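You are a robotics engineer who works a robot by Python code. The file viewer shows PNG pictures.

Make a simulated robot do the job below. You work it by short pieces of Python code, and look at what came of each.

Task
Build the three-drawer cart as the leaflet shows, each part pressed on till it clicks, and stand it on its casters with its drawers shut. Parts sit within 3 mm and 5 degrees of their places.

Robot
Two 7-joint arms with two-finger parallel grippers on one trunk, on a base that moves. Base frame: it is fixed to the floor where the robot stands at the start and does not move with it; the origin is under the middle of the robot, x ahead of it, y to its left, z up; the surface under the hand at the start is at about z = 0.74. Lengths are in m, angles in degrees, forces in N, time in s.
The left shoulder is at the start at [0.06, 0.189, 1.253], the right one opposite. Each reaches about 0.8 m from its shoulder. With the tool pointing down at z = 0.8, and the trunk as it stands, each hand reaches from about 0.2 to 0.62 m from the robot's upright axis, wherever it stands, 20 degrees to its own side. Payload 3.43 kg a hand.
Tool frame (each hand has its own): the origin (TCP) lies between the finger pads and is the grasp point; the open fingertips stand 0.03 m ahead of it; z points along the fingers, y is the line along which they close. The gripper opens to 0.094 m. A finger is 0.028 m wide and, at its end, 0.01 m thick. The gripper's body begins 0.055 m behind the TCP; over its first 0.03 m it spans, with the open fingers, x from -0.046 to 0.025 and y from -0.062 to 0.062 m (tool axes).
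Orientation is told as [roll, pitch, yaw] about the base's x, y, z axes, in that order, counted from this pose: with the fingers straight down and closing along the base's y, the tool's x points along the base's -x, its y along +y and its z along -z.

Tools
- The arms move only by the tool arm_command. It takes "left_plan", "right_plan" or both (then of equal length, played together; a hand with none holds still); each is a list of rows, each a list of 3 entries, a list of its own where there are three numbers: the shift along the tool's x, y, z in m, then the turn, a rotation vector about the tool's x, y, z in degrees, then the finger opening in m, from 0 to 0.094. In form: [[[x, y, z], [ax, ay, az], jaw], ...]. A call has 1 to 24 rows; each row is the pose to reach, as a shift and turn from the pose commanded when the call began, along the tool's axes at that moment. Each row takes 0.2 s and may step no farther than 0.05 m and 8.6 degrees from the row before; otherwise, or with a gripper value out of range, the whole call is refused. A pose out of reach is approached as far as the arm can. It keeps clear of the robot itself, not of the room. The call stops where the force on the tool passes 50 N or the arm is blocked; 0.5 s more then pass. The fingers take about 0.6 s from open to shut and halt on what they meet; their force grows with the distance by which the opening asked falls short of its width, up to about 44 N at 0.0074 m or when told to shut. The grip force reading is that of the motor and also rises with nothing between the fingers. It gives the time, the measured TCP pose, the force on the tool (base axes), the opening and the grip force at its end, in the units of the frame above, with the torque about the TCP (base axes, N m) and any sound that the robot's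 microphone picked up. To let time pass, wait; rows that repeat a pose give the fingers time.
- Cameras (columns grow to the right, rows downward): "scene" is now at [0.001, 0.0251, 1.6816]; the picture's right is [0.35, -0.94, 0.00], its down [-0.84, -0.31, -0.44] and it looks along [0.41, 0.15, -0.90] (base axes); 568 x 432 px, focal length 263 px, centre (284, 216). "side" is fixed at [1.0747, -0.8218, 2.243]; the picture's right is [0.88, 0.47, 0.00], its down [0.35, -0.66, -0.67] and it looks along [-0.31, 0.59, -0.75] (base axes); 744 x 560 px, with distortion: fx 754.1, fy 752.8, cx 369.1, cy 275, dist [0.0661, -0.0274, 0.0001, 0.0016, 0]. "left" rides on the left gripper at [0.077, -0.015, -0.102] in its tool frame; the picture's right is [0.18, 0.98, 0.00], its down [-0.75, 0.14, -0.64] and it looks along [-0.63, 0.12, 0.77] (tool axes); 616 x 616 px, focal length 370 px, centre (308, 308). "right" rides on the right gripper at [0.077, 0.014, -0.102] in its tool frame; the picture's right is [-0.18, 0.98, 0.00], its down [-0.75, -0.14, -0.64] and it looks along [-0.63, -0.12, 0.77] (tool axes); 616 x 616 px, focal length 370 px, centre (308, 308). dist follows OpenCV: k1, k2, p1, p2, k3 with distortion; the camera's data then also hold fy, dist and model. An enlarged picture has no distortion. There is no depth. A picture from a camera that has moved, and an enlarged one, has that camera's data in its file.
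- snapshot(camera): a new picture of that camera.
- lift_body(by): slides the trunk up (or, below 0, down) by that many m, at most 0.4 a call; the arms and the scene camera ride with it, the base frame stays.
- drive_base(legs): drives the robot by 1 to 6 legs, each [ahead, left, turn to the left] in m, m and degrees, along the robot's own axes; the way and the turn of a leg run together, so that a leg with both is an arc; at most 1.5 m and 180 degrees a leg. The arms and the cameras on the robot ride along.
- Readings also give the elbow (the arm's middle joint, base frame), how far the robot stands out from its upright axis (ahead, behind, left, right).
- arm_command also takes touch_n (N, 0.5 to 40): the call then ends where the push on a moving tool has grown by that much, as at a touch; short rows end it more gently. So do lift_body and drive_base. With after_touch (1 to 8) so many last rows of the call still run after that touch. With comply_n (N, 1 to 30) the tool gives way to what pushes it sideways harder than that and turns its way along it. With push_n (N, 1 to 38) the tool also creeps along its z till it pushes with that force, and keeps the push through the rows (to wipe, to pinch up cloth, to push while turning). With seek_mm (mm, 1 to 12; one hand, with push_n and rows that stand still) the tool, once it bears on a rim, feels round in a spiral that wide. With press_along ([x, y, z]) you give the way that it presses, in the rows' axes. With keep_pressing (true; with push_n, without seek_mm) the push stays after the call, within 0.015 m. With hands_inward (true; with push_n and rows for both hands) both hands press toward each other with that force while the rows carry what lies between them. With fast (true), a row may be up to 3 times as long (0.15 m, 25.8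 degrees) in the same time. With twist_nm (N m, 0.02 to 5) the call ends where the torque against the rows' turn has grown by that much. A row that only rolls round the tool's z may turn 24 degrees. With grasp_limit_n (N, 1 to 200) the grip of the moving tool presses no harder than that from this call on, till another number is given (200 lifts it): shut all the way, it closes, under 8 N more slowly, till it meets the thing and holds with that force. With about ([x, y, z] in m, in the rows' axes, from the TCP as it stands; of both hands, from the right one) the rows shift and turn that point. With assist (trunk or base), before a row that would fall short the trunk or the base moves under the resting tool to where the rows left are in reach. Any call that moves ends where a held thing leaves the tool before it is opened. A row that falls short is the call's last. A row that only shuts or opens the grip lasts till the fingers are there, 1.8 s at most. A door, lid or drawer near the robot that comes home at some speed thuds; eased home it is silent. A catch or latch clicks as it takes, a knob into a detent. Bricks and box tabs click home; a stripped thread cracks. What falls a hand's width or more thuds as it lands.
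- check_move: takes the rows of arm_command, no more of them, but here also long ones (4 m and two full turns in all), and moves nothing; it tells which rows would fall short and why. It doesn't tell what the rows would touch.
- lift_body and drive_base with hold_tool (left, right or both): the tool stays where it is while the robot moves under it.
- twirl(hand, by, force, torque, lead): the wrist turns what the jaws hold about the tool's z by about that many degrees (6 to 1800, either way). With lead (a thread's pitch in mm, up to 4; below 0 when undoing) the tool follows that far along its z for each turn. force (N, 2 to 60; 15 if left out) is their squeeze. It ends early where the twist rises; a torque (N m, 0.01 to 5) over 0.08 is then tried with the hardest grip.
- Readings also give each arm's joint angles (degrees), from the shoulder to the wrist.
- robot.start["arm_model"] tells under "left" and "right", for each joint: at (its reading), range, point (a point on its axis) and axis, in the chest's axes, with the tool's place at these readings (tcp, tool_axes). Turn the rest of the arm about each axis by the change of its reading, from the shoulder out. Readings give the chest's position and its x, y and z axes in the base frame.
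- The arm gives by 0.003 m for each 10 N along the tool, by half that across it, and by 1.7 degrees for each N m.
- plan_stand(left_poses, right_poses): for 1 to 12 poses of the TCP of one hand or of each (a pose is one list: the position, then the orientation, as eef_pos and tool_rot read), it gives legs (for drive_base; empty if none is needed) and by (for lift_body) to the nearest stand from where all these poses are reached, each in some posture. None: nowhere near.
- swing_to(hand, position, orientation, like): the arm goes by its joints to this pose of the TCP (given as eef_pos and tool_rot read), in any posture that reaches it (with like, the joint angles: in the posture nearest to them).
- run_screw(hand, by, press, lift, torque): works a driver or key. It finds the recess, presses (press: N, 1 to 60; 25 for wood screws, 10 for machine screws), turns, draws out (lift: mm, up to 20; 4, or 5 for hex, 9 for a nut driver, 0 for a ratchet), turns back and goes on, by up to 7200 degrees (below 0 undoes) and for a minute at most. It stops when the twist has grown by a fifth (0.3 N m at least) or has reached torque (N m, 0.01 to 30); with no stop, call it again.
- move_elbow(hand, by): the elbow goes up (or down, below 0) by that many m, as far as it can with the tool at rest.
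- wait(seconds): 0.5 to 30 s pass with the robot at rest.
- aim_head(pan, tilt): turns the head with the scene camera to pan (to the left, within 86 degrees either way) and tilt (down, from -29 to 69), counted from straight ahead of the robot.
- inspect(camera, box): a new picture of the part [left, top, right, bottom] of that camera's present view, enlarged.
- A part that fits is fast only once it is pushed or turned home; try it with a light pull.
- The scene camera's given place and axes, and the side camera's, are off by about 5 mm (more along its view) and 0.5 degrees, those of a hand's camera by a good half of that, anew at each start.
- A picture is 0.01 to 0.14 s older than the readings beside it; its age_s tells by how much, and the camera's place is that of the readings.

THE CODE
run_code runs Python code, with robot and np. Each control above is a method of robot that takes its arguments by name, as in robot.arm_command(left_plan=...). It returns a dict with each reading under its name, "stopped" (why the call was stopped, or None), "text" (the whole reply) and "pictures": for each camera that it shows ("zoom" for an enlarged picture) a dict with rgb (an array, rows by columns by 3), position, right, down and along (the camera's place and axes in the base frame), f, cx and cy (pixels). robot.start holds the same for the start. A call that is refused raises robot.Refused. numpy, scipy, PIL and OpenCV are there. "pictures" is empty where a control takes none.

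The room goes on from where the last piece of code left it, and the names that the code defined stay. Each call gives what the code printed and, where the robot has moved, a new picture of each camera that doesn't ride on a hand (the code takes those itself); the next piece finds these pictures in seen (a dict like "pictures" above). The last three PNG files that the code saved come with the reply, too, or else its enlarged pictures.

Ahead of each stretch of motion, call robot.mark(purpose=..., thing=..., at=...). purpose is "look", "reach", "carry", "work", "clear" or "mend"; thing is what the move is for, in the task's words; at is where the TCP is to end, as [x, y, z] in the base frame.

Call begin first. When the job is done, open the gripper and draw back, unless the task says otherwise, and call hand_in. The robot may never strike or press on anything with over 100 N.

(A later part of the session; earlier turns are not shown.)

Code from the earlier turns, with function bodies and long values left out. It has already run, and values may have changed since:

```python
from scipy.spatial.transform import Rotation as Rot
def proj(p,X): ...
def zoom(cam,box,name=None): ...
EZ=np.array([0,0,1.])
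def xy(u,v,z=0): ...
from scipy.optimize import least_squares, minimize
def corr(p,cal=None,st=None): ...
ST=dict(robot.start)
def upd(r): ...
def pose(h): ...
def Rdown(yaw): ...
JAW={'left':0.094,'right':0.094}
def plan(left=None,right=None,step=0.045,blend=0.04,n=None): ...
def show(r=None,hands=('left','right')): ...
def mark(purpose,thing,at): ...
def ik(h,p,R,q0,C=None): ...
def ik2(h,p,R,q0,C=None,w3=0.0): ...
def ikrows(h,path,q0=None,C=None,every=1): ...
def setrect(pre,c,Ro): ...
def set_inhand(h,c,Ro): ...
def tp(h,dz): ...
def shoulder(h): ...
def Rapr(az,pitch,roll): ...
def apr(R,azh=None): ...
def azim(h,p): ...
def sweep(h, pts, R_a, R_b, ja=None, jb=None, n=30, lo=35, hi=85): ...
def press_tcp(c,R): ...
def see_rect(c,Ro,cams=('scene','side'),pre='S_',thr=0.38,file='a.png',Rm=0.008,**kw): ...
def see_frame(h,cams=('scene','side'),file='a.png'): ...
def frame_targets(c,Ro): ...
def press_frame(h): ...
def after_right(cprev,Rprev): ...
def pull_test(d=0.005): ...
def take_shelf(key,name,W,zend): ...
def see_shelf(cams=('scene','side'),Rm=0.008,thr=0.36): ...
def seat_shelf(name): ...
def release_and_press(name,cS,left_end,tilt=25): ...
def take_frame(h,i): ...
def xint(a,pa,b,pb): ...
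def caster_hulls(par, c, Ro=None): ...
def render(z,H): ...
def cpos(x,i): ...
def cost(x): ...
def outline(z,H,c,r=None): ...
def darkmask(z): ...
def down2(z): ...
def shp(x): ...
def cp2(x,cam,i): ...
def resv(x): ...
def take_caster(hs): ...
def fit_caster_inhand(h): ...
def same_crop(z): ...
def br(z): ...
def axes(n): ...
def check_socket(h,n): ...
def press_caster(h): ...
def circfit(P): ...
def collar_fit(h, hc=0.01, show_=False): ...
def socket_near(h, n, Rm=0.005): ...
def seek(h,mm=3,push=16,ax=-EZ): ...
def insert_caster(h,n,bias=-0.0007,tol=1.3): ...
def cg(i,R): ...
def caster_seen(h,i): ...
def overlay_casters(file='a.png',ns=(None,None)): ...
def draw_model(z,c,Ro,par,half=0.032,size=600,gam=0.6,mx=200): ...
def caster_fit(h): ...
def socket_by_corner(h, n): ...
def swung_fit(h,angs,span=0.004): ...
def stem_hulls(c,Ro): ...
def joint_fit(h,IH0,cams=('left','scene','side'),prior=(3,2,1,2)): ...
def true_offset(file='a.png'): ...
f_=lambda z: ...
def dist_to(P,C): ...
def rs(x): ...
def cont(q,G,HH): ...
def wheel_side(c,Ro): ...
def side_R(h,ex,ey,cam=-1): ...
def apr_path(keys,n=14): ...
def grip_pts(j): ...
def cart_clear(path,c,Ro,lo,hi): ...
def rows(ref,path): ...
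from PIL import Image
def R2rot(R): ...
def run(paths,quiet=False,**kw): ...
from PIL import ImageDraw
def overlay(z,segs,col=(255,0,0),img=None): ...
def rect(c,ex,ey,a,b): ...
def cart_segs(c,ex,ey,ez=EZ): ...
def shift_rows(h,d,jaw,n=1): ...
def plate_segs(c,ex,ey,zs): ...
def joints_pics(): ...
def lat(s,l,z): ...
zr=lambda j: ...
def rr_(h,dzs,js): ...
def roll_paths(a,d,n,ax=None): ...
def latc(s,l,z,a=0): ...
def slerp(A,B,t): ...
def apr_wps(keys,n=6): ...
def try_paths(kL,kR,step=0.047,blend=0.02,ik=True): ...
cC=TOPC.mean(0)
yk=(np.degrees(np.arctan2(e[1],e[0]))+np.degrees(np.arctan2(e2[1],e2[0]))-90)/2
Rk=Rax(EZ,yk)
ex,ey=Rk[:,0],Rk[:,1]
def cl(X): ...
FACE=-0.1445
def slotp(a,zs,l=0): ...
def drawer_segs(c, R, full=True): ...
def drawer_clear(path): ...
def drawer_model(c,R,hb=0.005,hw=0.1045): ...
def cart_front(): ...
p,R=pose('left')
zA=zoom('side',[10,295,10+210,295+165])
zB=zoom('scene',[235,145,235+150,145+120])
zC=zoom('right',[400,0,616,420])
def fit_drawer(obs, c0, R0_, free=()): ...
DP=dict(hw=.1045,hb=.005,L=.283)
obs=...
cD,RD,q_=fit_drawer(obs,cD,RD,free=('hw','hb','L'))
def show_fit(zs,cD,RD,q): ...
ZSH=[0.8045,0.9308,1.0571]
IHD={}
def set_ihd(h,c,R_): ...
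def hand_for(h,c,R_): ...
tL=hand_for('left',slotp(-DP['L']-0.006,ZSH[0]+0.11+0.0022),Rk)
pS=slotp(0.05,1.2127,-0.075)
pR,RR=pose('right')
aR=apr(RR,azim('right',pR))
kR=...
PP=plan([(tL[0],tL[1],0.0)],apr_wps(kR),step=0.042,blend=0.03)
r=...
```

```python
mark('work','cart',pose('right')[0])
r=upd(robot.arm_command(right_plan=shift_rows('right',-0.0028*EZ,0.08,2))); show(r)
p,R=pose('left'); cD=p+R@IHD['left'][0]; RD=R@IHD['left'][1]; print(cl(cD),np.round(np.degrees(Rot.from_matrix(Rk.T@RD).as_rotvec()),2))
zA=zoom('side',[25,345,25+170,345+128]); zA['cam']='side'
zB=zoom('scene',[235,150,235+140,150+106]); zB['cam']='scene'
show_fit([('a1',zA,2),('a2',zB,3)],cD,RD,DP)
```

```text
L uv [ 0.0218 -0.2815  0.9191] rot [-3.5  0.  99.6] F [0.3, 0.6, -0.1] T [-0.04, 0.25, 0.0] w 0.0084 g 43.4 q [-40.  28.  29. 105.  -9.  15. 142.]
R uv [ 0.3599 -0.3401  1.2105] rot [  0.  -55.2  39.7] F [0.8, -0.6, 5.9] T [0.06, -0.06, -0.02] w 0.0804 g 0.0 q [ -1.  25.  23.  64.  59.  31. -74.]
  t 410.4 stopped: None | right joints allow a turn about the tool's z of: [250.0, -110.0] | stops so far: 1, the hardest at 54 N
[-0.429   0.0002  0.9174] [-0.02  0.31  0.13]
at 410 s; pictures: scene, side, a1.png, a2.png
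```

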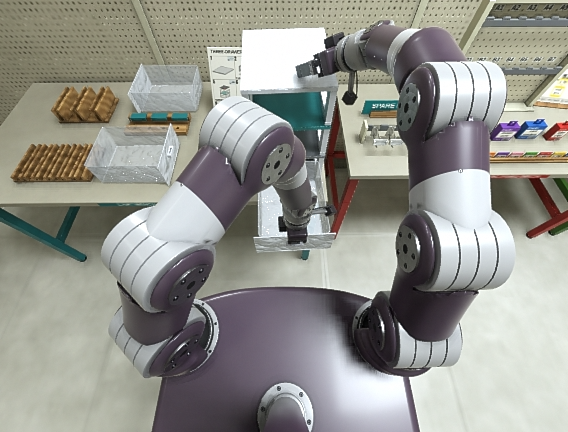

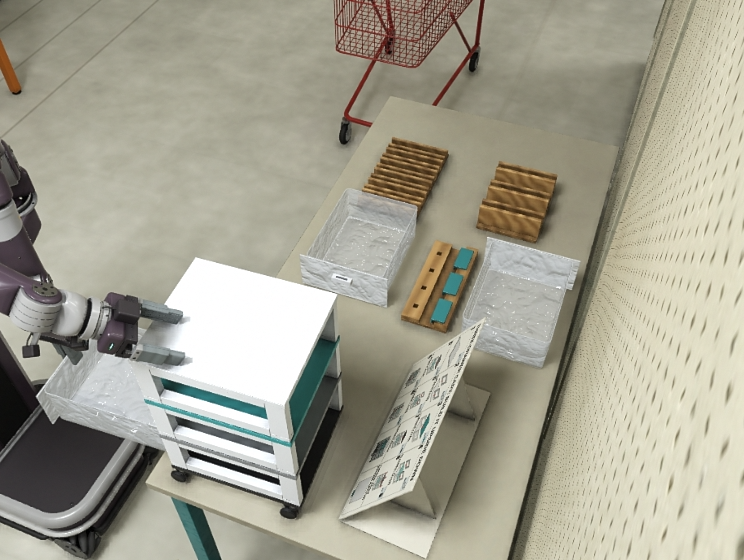

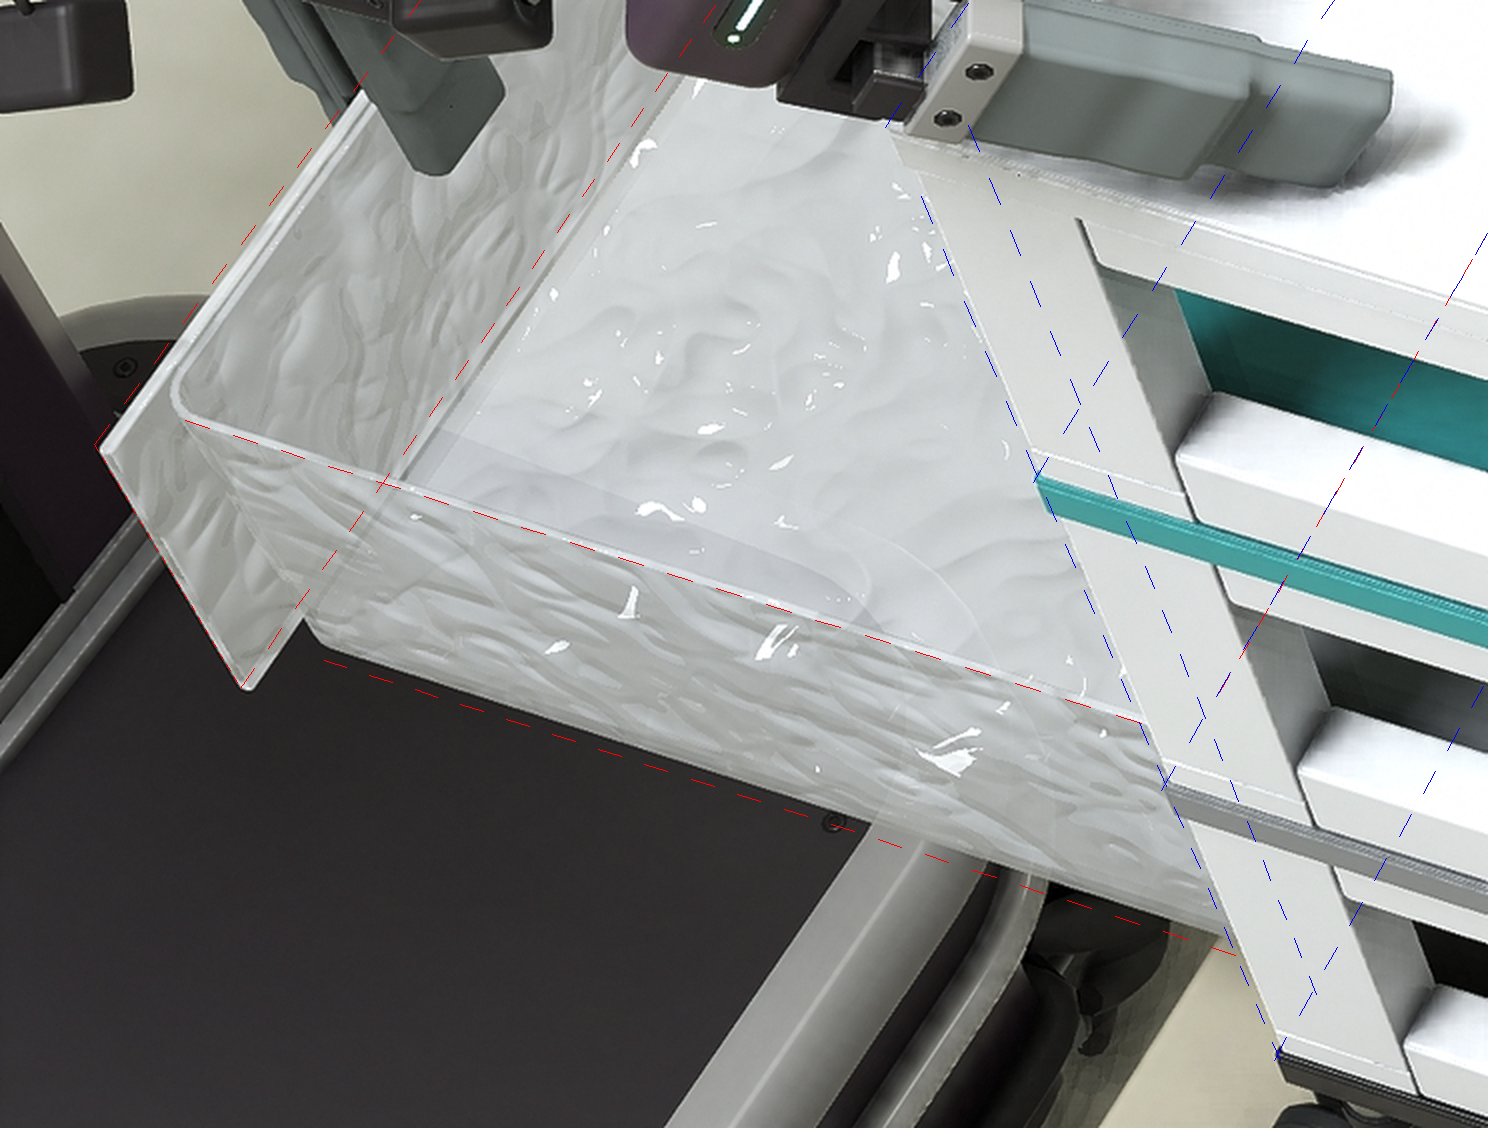

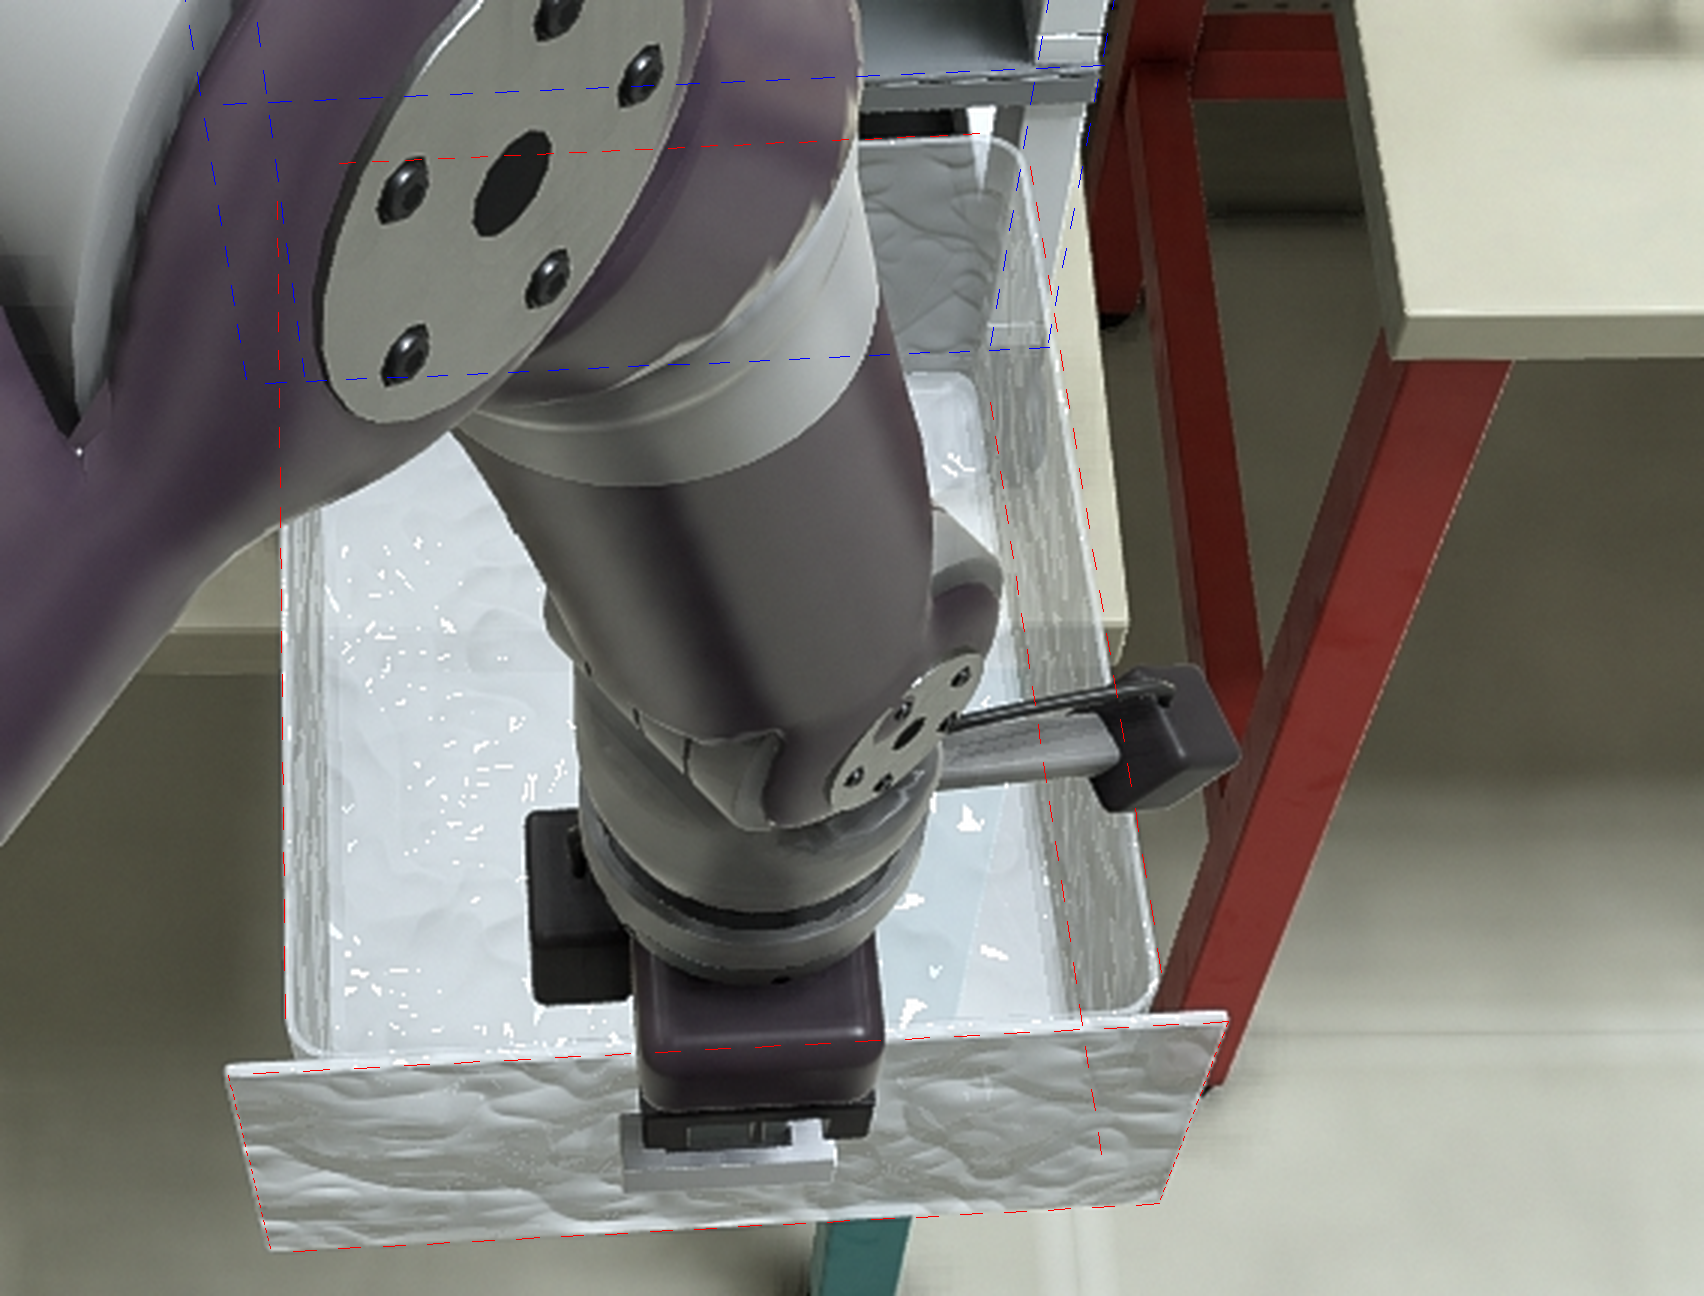

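```python
sx=3
obs=[(zA,2,'TR',(99,449)),(zA,2,'BR',(243,688)),(zA,2,'wR',(400,490)),(zA,2,'wR',(800,618)),(zA,2,'wR',(1130,721))]+[(zB,3,n,(x+sx,y)) for n,(x,y) in
 (('TL',(225,1075)),('TR',(1229,1021)),('BL',(270,1251)),('BR',(1160,1203)),('wR',(1158,980)),('wR',(1103,640)),('wR',(1028,180)),('wL',(285,1010)),('wL',(280,560)),('rear',(900,139)))]
cD,RD,q_=fit_drawer(obs,cD,RD)
zE=zoom('side',[150,425,150+60,425+45]); zE['cam']='side'
zF=zoom('scene',[300,148,300+40,148+40]); zF['cam']='scene'
show_fit([('a1',zE,2),('a2',zF,2)],cD,RD,DP)
```

```text
res [-0.3 -0.3 -0.1  0.8 -0.2  0.2 -0.2  0.4 -0.1 -1.  -0.3 -0.1  0.4 -1.  -0.  -0.5 -0.3 -0.1  0.4  0.3 -0.1]
front [-0.4283  0.      0.9167] roll,pitch(+=rear down),yaw [-0.05  0.45  0.18] {'hw': 0.1047, 'hb': 0.002, 'L': 0.2764}
rear bottom [-0.1528  0.0008  0.8045]
at 410 s; pictures: a1.png, a2.png
```

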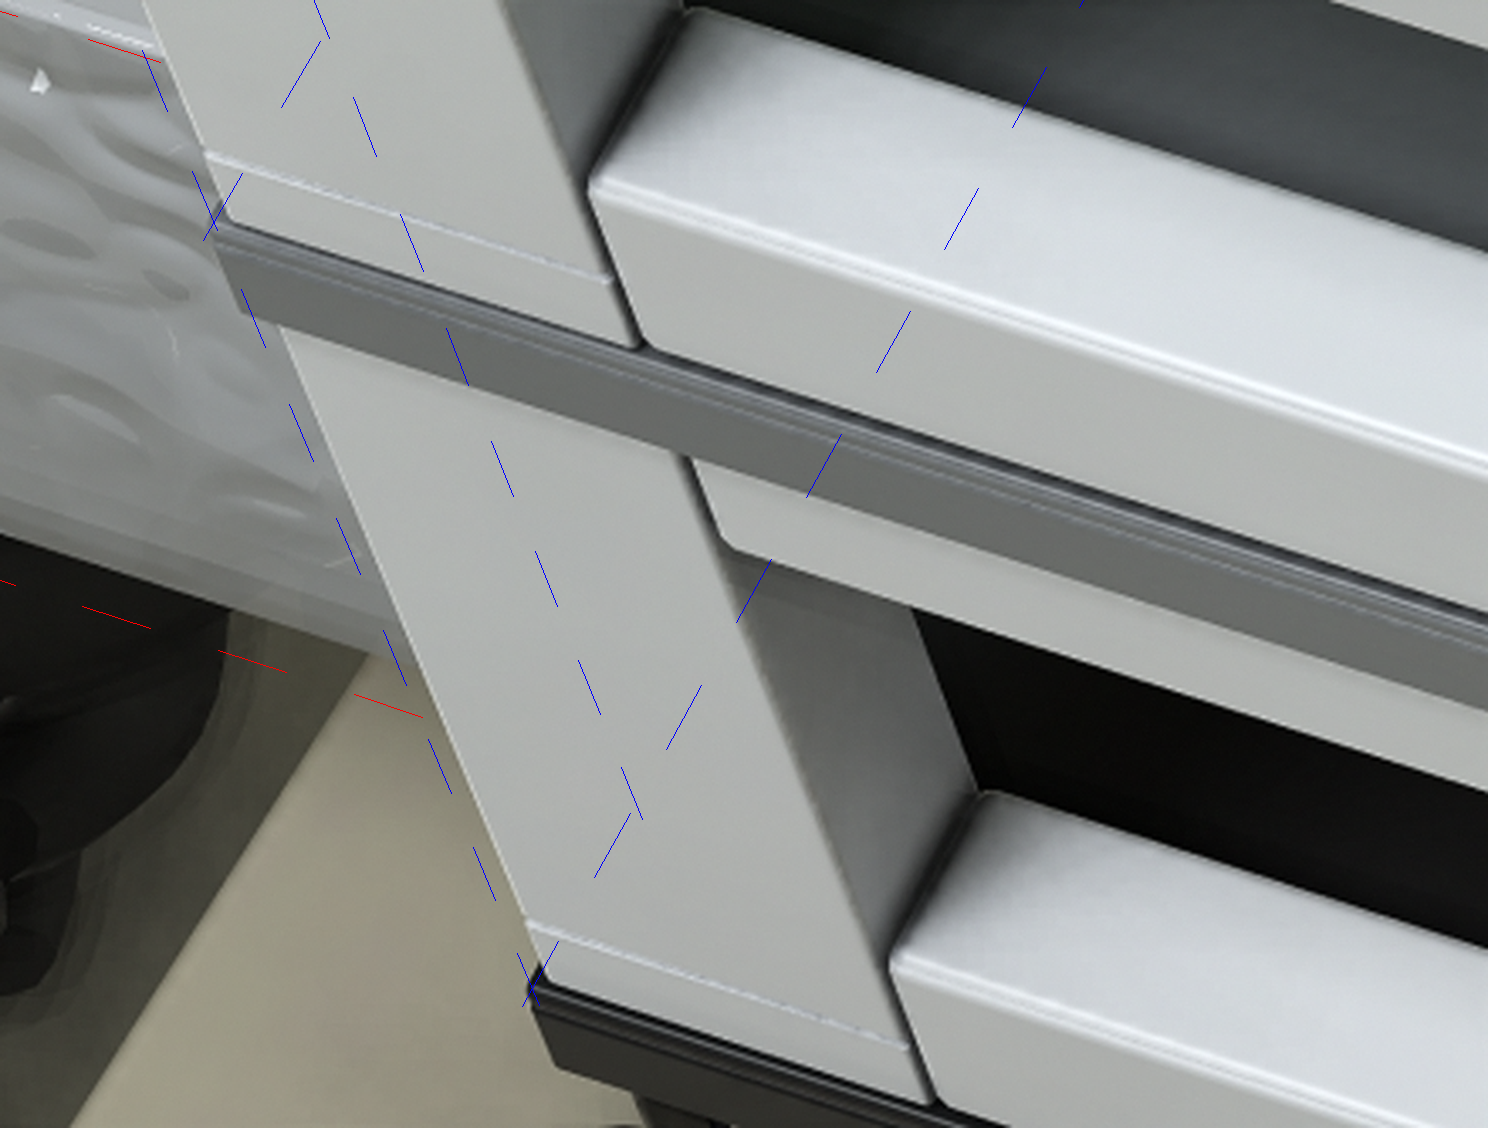

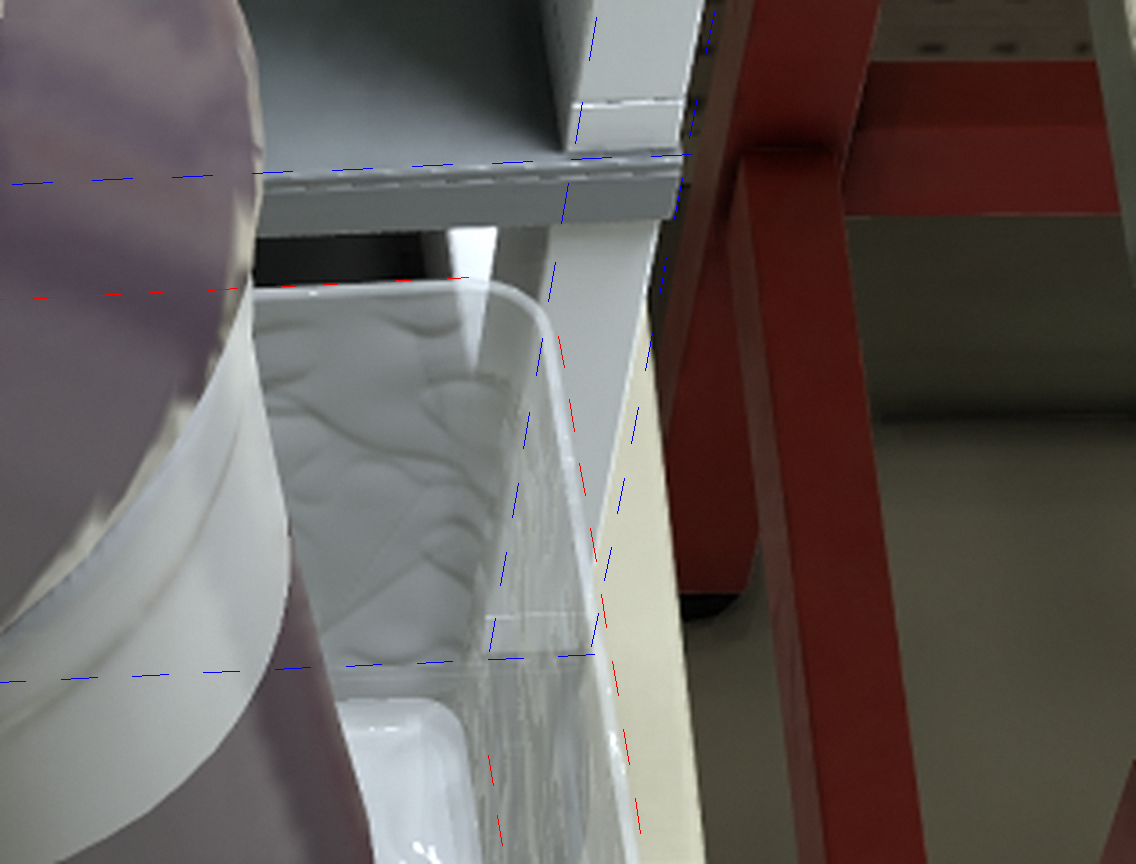

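```python
set_ihd('left',cD,RD)
zT=ZSH[0]+0.11+0.0022
mark('work','drawer',hand_for('left',slotp(-0.08,zT),Rk)[0])
path=[hand_for('left',slotp(a,zT),Rk)+(0.0,) for a in(-0.2825,-0.279,-0.272,-0.262,-0.25,-0.24)]
r=run({'left':path},touch_n=3.5,quiet=True); show(r)
zE=zoom('side',[25,345,25+170,345+128]); zE['cam']='side'
zF=zoom('scene',[235,150,235+140,150+106]); zF['cam']='scene'
p,R=pose('left'); cD=p+R@IHD['left'][0]; RD=R@IHD['left'][1]; print(cl(cD),np.round(np.degrees(Rot.from_matrix(Rk.T@RD).as_rotvec()),2))
show_fit([('a1',zE,2),('a2',zF,2)],cD,RD,DP)
```

```text
L uv [ 0.0652 -0.2795  0.9183] rot [-3.9  0.  99.6] F [-0.2, 0.5, 0.5] T [-0.05, 0.28, 0.01] w 0.0084 g 44.3 q [-35.  32.  26.  99.  -8.  19. 136.]
R uv [ 0.3601 -0.3399  1.2105] rot [  0.  -55.5  39.6] F [-0.8, -0.5, 5.8] T [0.06, -0.07, 0.0] w 0.0804 g 0.1 q [ -1.  25.  23.  64.  59.  31. -74.]
  t 412.8 stopped: None | left joints allow a turn about the tool's z of: [310.0, -30.0] | stops so far: 1, the hardest at 54 N
[-0.3849 -0.0002  0.9159] [-0.05  0.05  0.18]
at 413 s; pictures: scene, side, a1.png, a2.png
```

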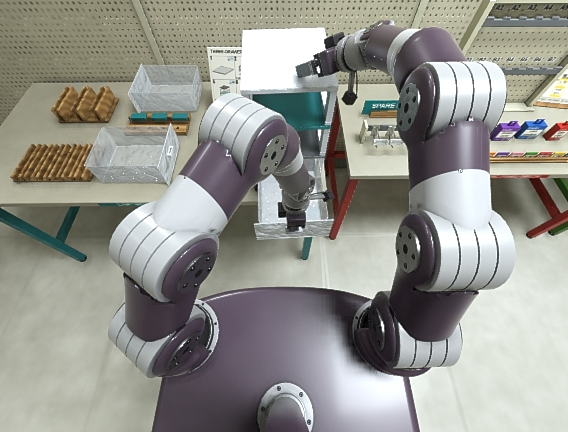

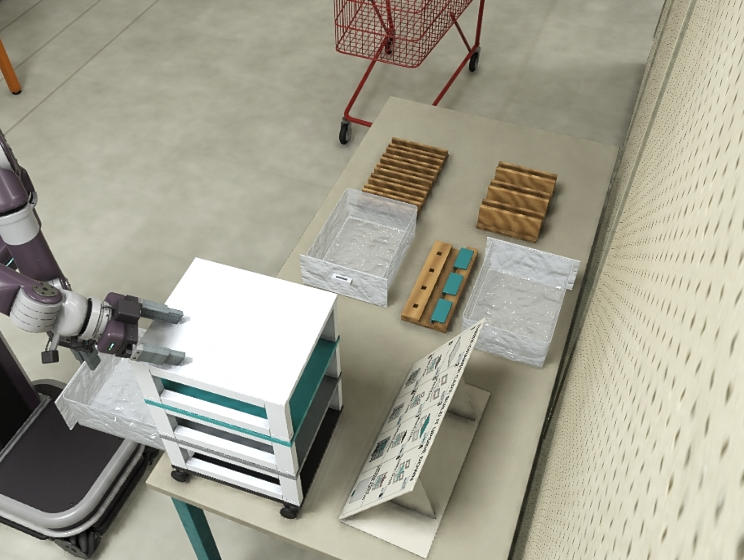

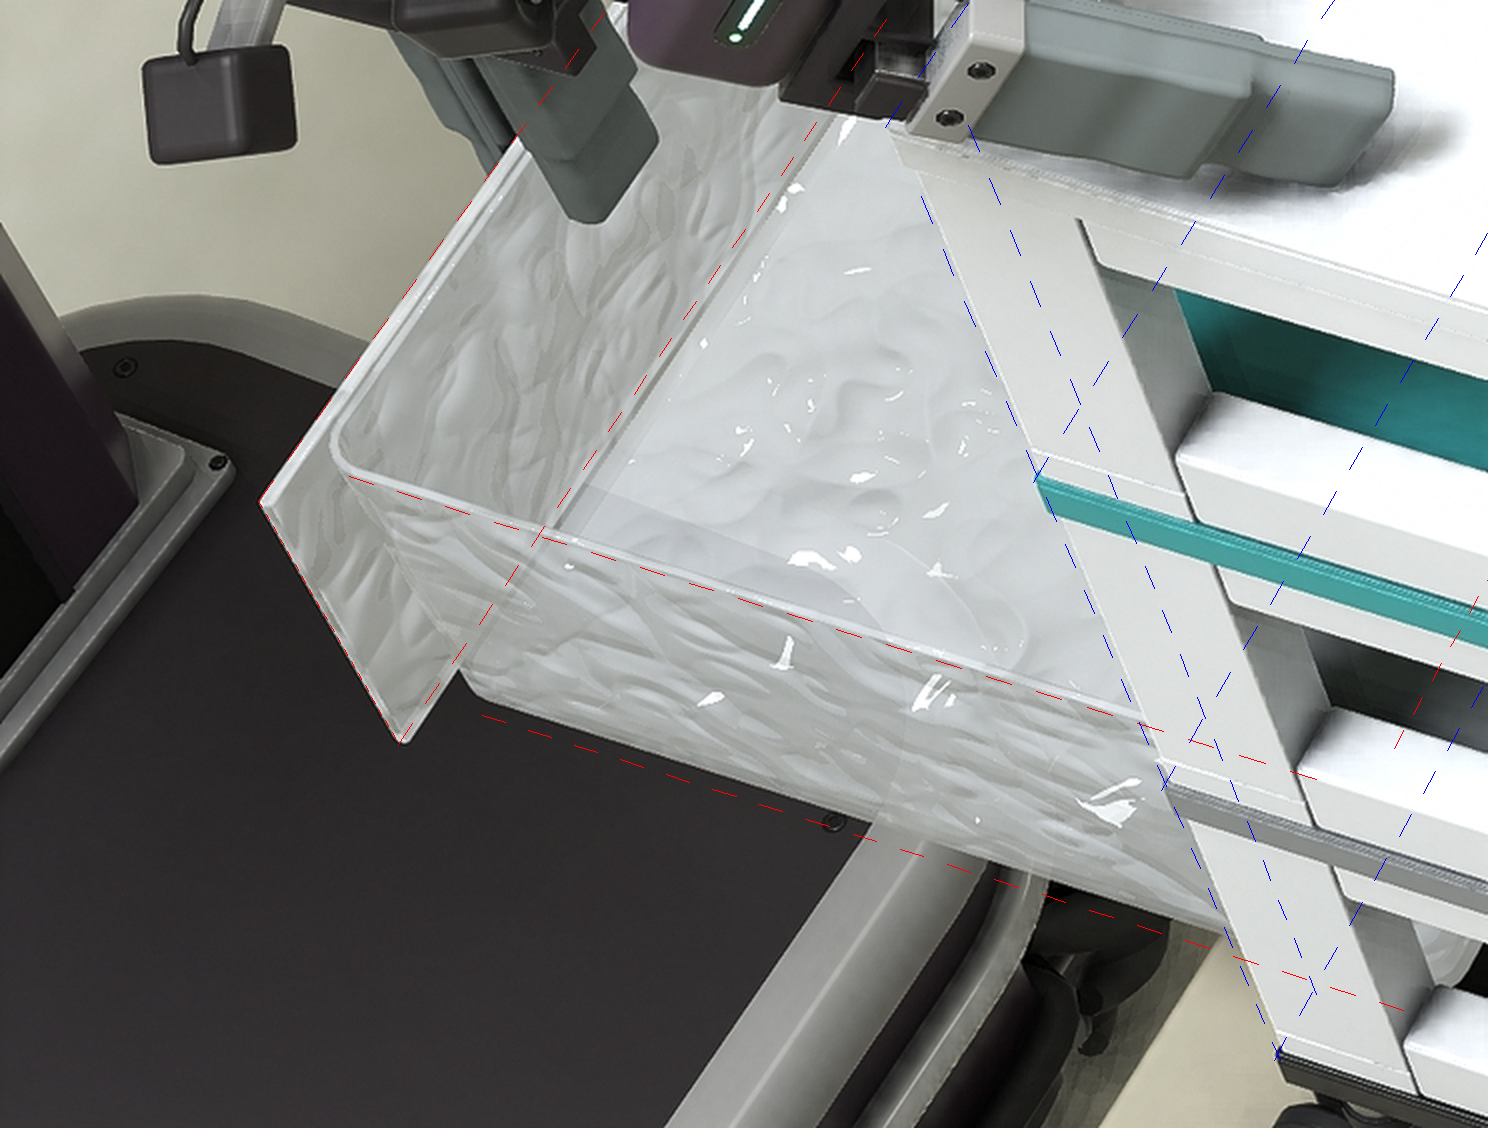

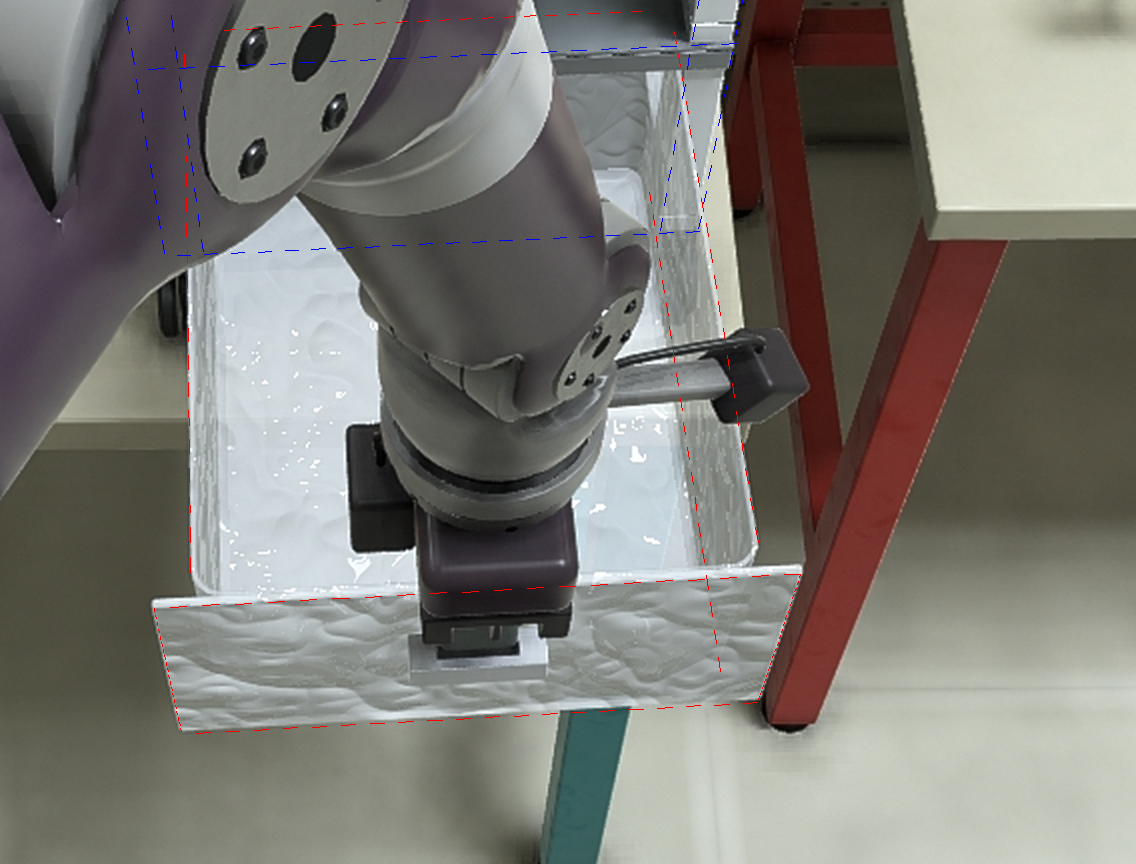

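```python
p,R=pose('left')
tgt=p+0.155*ex-0.0008*EZ
PP=plan([(tgt,R,0.0)],None,step=0.017)
r=robot.check_move(left_plan=rows(pose('left'),PP['left'])); print(len(PP['left']),r['text'])
if r['text'].startswith('every row'):
    r=run(PP,quiet=True); show(r)
p,R=pose('left'); print(cl(p),apr(R),azim('left',p))
def push_pose(R,zc,lat_,a):
    # TCP such that the foremost fingertip point lies at distance a from the cart's face, at height zc
    tips=np.array([[x,y,.03] for x in(-.013,.013) for y in(-.01,.01)])@R.T
    t=tips[np.argmax(tips@ex)]; return slotp(a,zc,lat_)-t
for az,pt_ in((yk,42),(yk-12,42),(yk-22,44)):
    Rp=Rapr(az,pt_,-90); q=ST['left_joint angles']
    for a in(-0.11,-0.003):
        pp=push_pose(Rp,ZSH[0]+0.095,-0.045,a); q,e=ik('left',pp,Rp,q)
        body=(pp+grip_pts(0)[12:]@Rp.T-cC)@Rk
        print(az,pt_,a,np.round(q),round(e,1),'body gap',round(FACE-body[:,0].max(),3))
```

```text
11 every row is in reach
L uv [ 0.2213 -0.2719  0.9204] rot [-3.9  0.  99.6] F [-0.3, 0.7, 0.1] T [-0.04, 0.22, -0.02] w 0.0084 g 44.3 q [-24.  54.  13.  68.  -3.  41. 120.]
R uv [ 0.3603 -0.341   1.2129] rot [  0.  -55.3  39.5] F [0.4, -0.3, 5.0] T [0.09, -0.1, -0.02] w 0.0804 g 0.1 q [ -1.  25.  23.  64.  59.  31. -74.]
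  t 415.2 stopped: None | left joints allow a turn about the tool's z of: [290.0, -50.0] | stops so far: 1, the hardest at 54 N
[-0.2297  0.0001  0.9204] (np.float64(9.599999999999996), np.float64(3.900000000000002), np.float64(-90.0)) -17.09192270744524
9.375073190062722 42 -0.11 [-42.  23.  95.   9. -51.  35. 172.] 27.3 body gap 0.128
9.375073190062722 42 -0.003 [-34.  41.  70.  16. -56.  29. 172.] 0.0 body gap 0.021
-2.6249268099372784 42 -0.11 [-39.  13.  95.  26. -60.  21. 172.] 22.5 body gap 0.121
-2.6249268099372784 42 -0.003 [-31.  36.  69.  29. -66.  16. 172.] 0.0 body gap 0.014
-12.624926809937278 44 -0.11 [-36.  41.  28.  99.  22. -33.  84.] 0.0 body gap 0.118
-12.624926809937278 44 -0.003 [-27.  50.  24.  77.  20. -17.  76.] 0.0 body gap 0.011
at 415 s; pictures: scene, side
```

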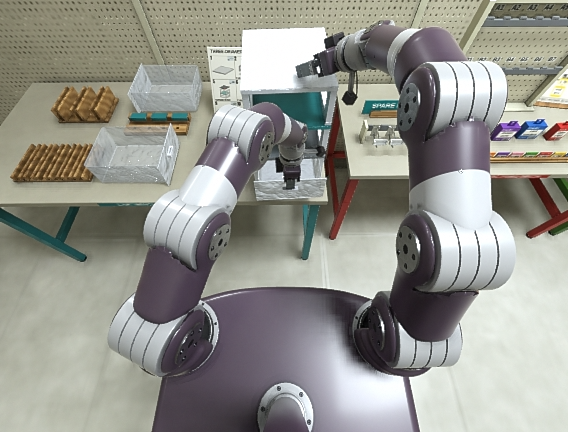

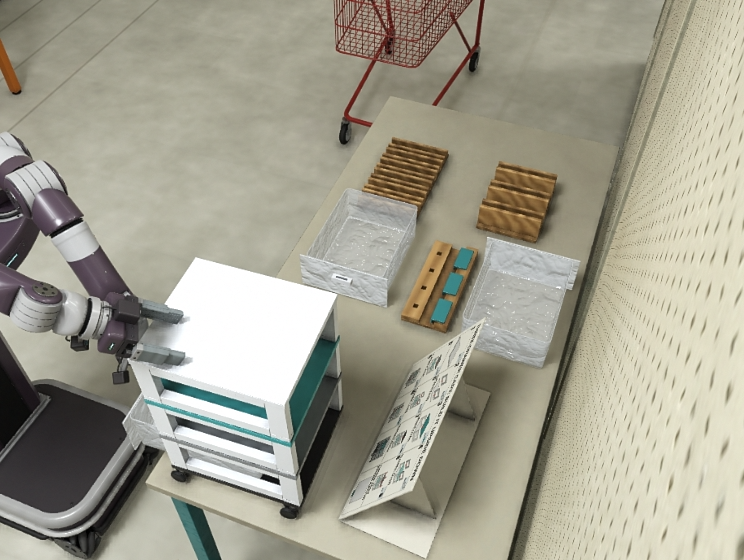

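```python
def lead_pose(R,zc,lat_,a,j=0.094):
    tips=np.array([[x,s*(j/2+0.0105),.028] for x in(-.013,.013) for s in(-1,1)])@R.T
    k=np.argsort(tips@ex)[-2:]; t=tips[k].mean(0); return slotp(a,zc,lat_)-t
def release_and_push(h,k,roll,a0,pitch=13):
    p,R=pose(h); Rp=Rapr(yk,pitch,roll); zc=ZSH[k]+0.094
    pb=lead_pose(Rp,zc,0,a0-0.018); pe=lead_pose(Rp,zc,0,-0.012)
    w=[(p+0.042*EZ-0.002*ex,R,0.06),(pb+0.045*EZ,Rp,0.094),(pb,Rp,0.094),(pe,Rp,0.094)]
    JAW[h]=0.035
    P_=plan(**{h:w},step=0.02,blend=0.012)
    path=[(p,R,0.035)]+P_[h]
    return path,pe,Rp
path,pe,Rp=release_and_push('left',0,-90,-0.088)
for w in path:
    G=(w[0]+grip_pts(w[2])@w[1].T-cC)@Rk; print(np.round(cl(w[0])-[FACE,0,0],3),round(w[2],3),'tipz',round(G[:12,2].min(),3),'gap',round(FACE-G[:,0].max(),3))
ikrows('left',path,every=3)
r=robot.check_move(left_plan=rows(pose('left'),path)); print(len(path),r['text'])
```

```text
[-0.085  0.     0.92 ] 0.035 tipz 0.889 gap 0.027
[-0.086  0.     0.927] 0.039 tipz 0.895 gap 0.027
[-0.086  0.     0.945] 0.05 tipz 0.913 gap 0.028
[-0.092  0.     0.96 ] 0.061 tipz 0.927 gap 0.034
[-0.11   0.     0.961] 0.07 tipz 0.926 gap 0.054
[-0.13  0.    0.96] 0.078 tipz 0.923 gap 0.076
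[-0.15   0.     0.959] 0.086 tipz 0.919 gap 0.091
[-0.166  0.     0.954] 0.094 tipz 0.912 gap 0.102
[-0.168  0.     0.937] 0.094 tipz 0.894 gap 0.105
[-0.167  0.     0.918] 0.094 tipz 0.876 gap 0.103
[-0.152 -0.     0.913] 0.094 tipz 0.871 gap 0.089
[-0.132 -0.     0.913] 0.094 tipz 0.871 gap 0.069
[-0.112  0.     0.913] 0.094 tipz 0.871 gap 0.049
[-0.092  0.     0.913] 0.094 tipz 0.871 gap 0.029
[-0.079  0.     0.913] 0.094 tipz 0.871 gap 0.016
[-0.074  0.     0.913] 0.094 tipz 0.871 gap 0.011
0 [-24.  55.  13.  68.  -3.  41. 119.] 0.0
3 [-24.  49.  12.  72.  -3.  43. 120.] 0.0
6 [-30.  35.  21.  89. -13.  26. 134.] 0.0
9 [-31.  36.  27.  89. -24.  18. 147.] 0.0
12 [-27.  45.  21.  79. -16.  24. 135.] 0.0
15 [-25.  52.  17.  71. -13.  29. 129.] 0.0
16 every row is in reach
at 415 s; pictures: scene, side
```

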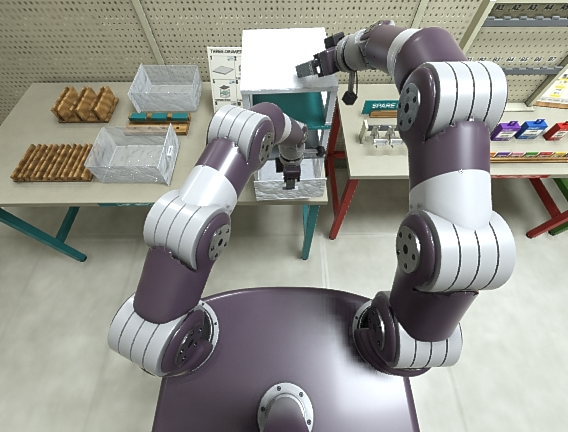

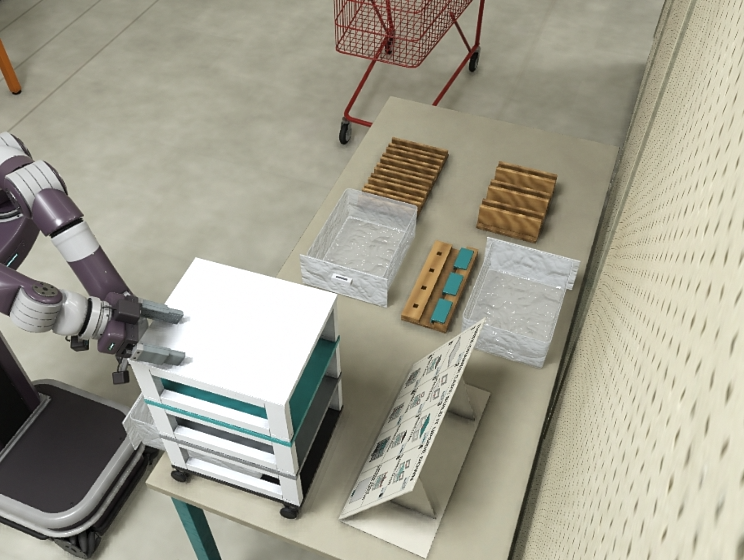

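```python
mark('work','drawer',pe)
r=run({'left':path})
if not r.get('bad'):
    r=upd(robot.arm_command(left_plan=shift_rows('left',0.017*ex,0.094,6),touch_n=2.5)); show(r)
    p,R=pose('left'); print('tip a',np.round(cl(p-(lead_pose(R,0,0,0)-slotp(0,0,0)))-[FACE,0,0],4))
zE=zoom('side',[110,390,110+120,390+90]); zE['cam']='side'
zF=zoom('scene',[235,130,235+106,130+80]); zF['cam']='scene'
show_fit([('a1',zE,2),('a2',zF,2)],slotp(0.003,ZSH[0]+.11),Rk,DP)
```

```text
L uv [ 0.233  -0.2705  0.9149] rot [-13.6  -0.2  99.3] F [-0.8, -0.3, -1.0] T [-0.01, 0.05, 0.02] w 0.094 g 0.0 q [-26.  51.  17.  72. -14.  28. 130.]
  t 419.0 stopped: None | left joints allow a turn about the tool's z of: [300.0, -40.0] | stops so far: 1, the hardest at 54 N
L uv [ 0.2474 -0.2705  0.9134] rot [-13.5  -0.3  99.5] F [-2.6, 0.8, -0.2] T [0.04, 0.02, 0.04] w 0.0937 g 0.0 q [-25.  54.  15.  68. -13.  31. 128.]
R uv [ 0.3601 -0.3409  1.2129] rot [  0.  -55.3  39.5] F [1.3, 0.5, 5.9] T [0.09, -0.08, 0.0] w 0.0804 g 0.0 q [ -1.  25.  23.  64.  59.  31. -74.]
  t 420.6 stopped: None | left joints allow a turn about the tool's z of: [300.0, -40.0] | stops so far: 1, the hardest at 54 N
tip a [0.0034 0.0005 0.8996]
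at 421 s; pictures: scene, side, a1.png, a2.png
```

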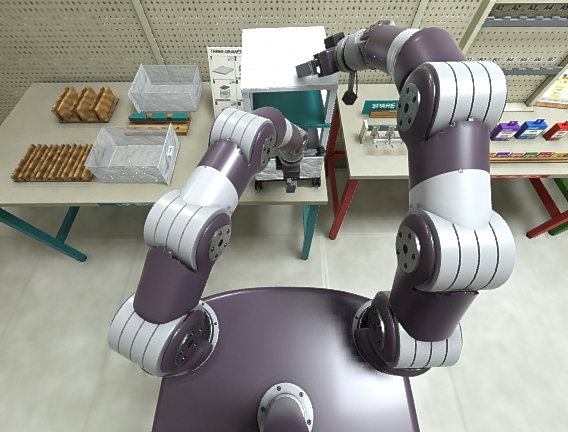

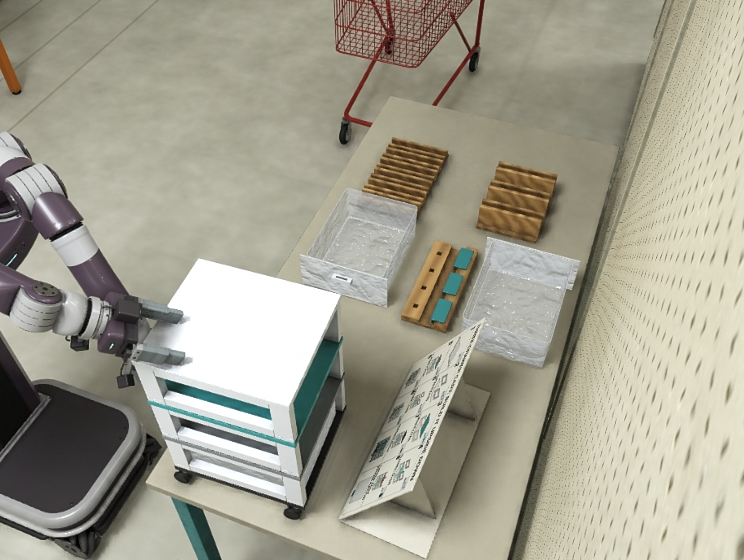

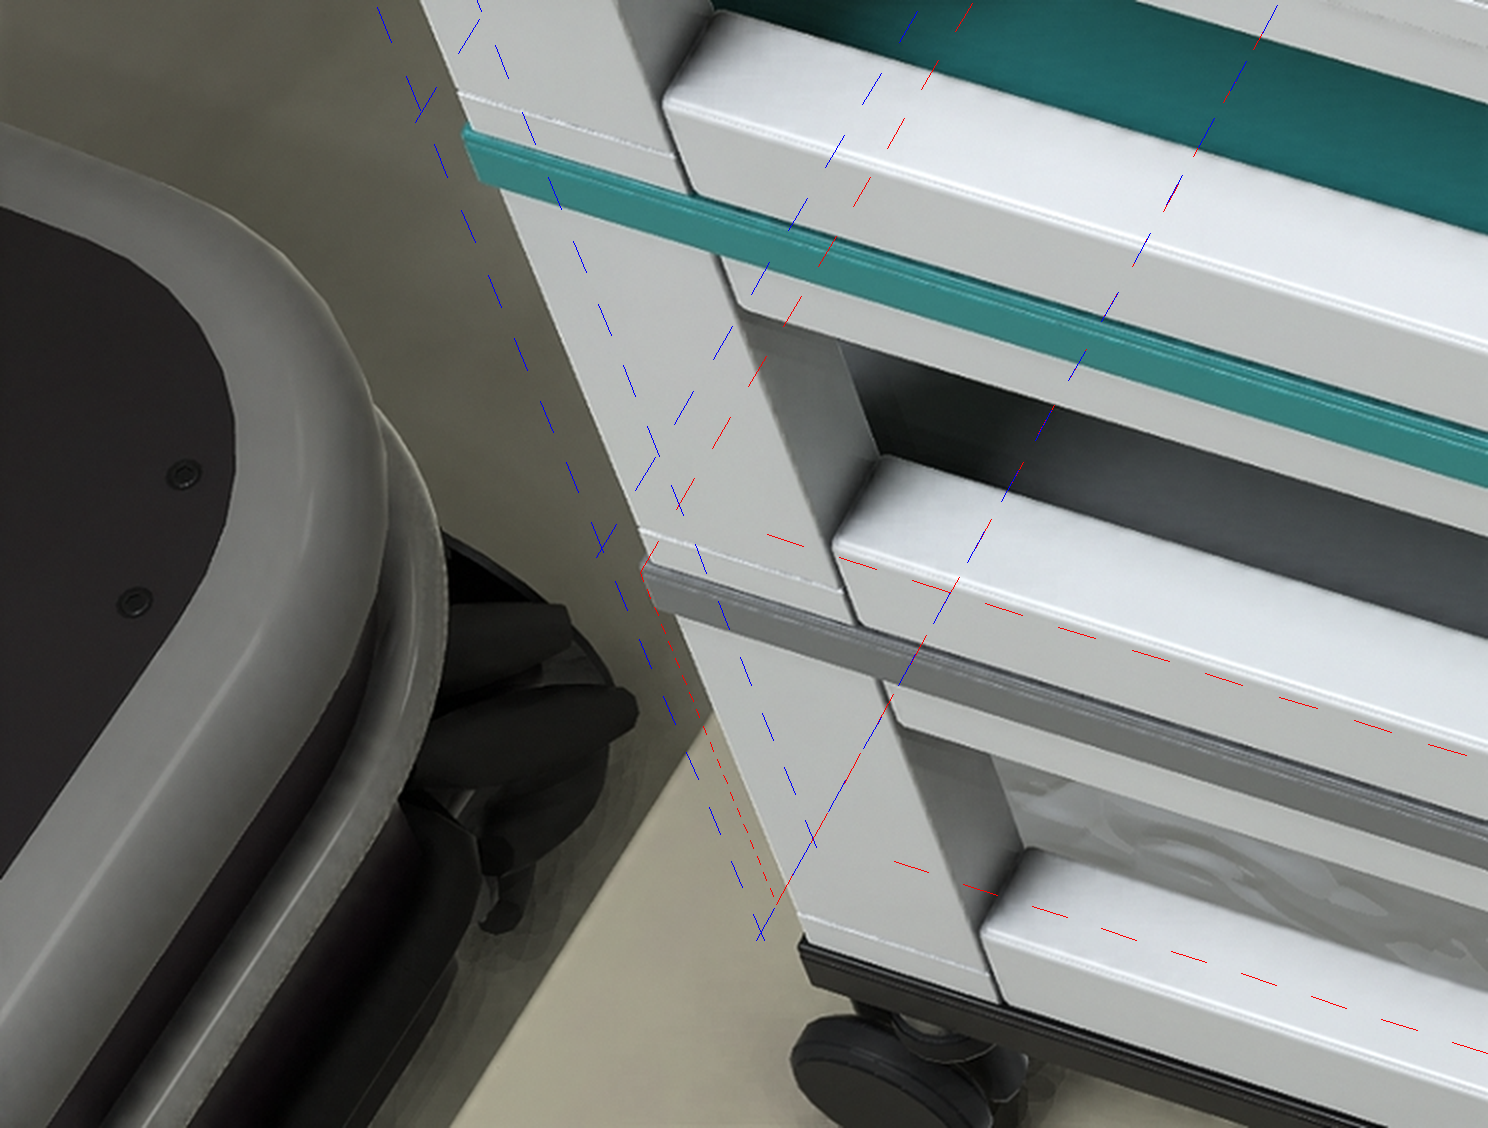

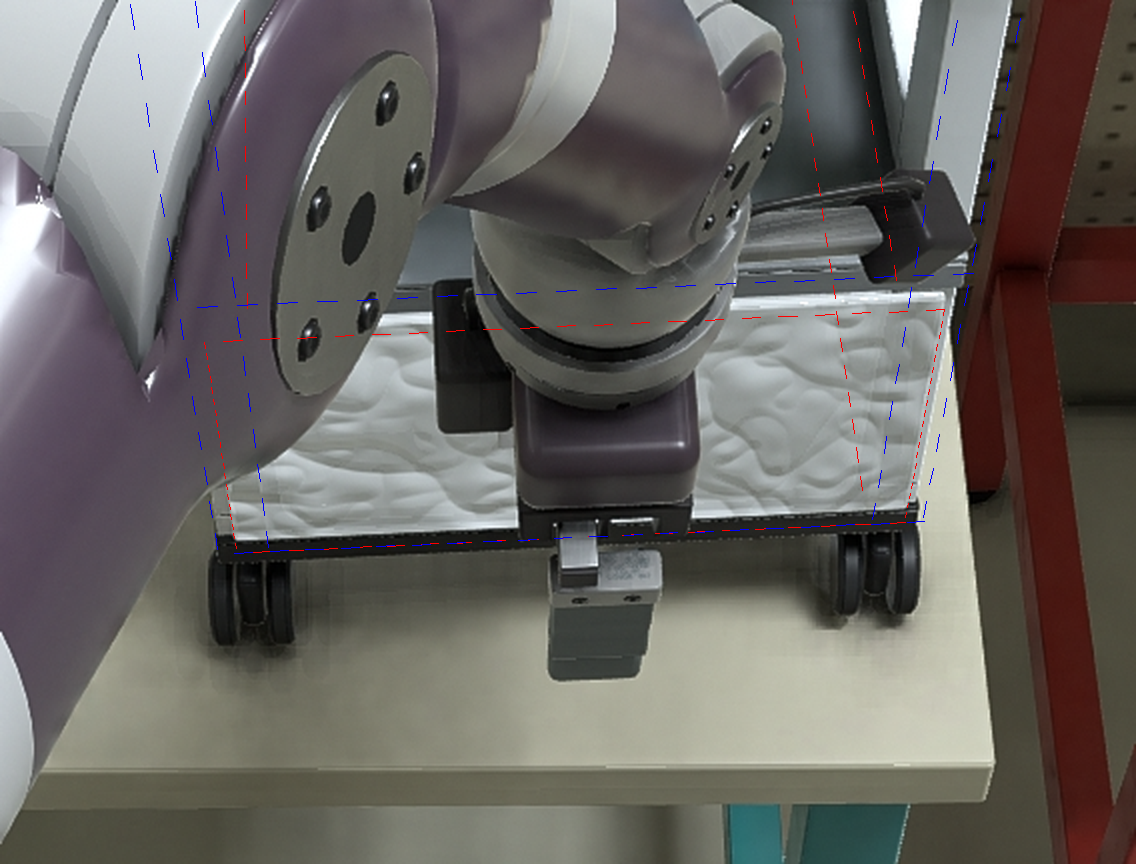

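```python
z3=zoom('side',[390,215,390+210,215+158]); z3['cam']='side'
a=Image.fromarray(z3['rgb']); a.resize((a.width*2,a.height*2),Image.LANCZOS).save('a1.png')
z4=zoom('scene',[75,55,75+150,55+135]); z4['cam']='scene'
a=Image.fromarray(z4['rgb']); a.resize((a.width*3,a.height*3),Image.LANCZOS).save('a2.png')
zt=zoom('side',[110,245,110+250,245+188]); zt['cam']='side'
a=Image.fromarray(zt['rgb']); a.resize((a.width*2,a.height*2),Image.LANCZOS).save('a3.png')
```

```text
at 421 s; pictures: a1.png, a2.png, a3.png
```

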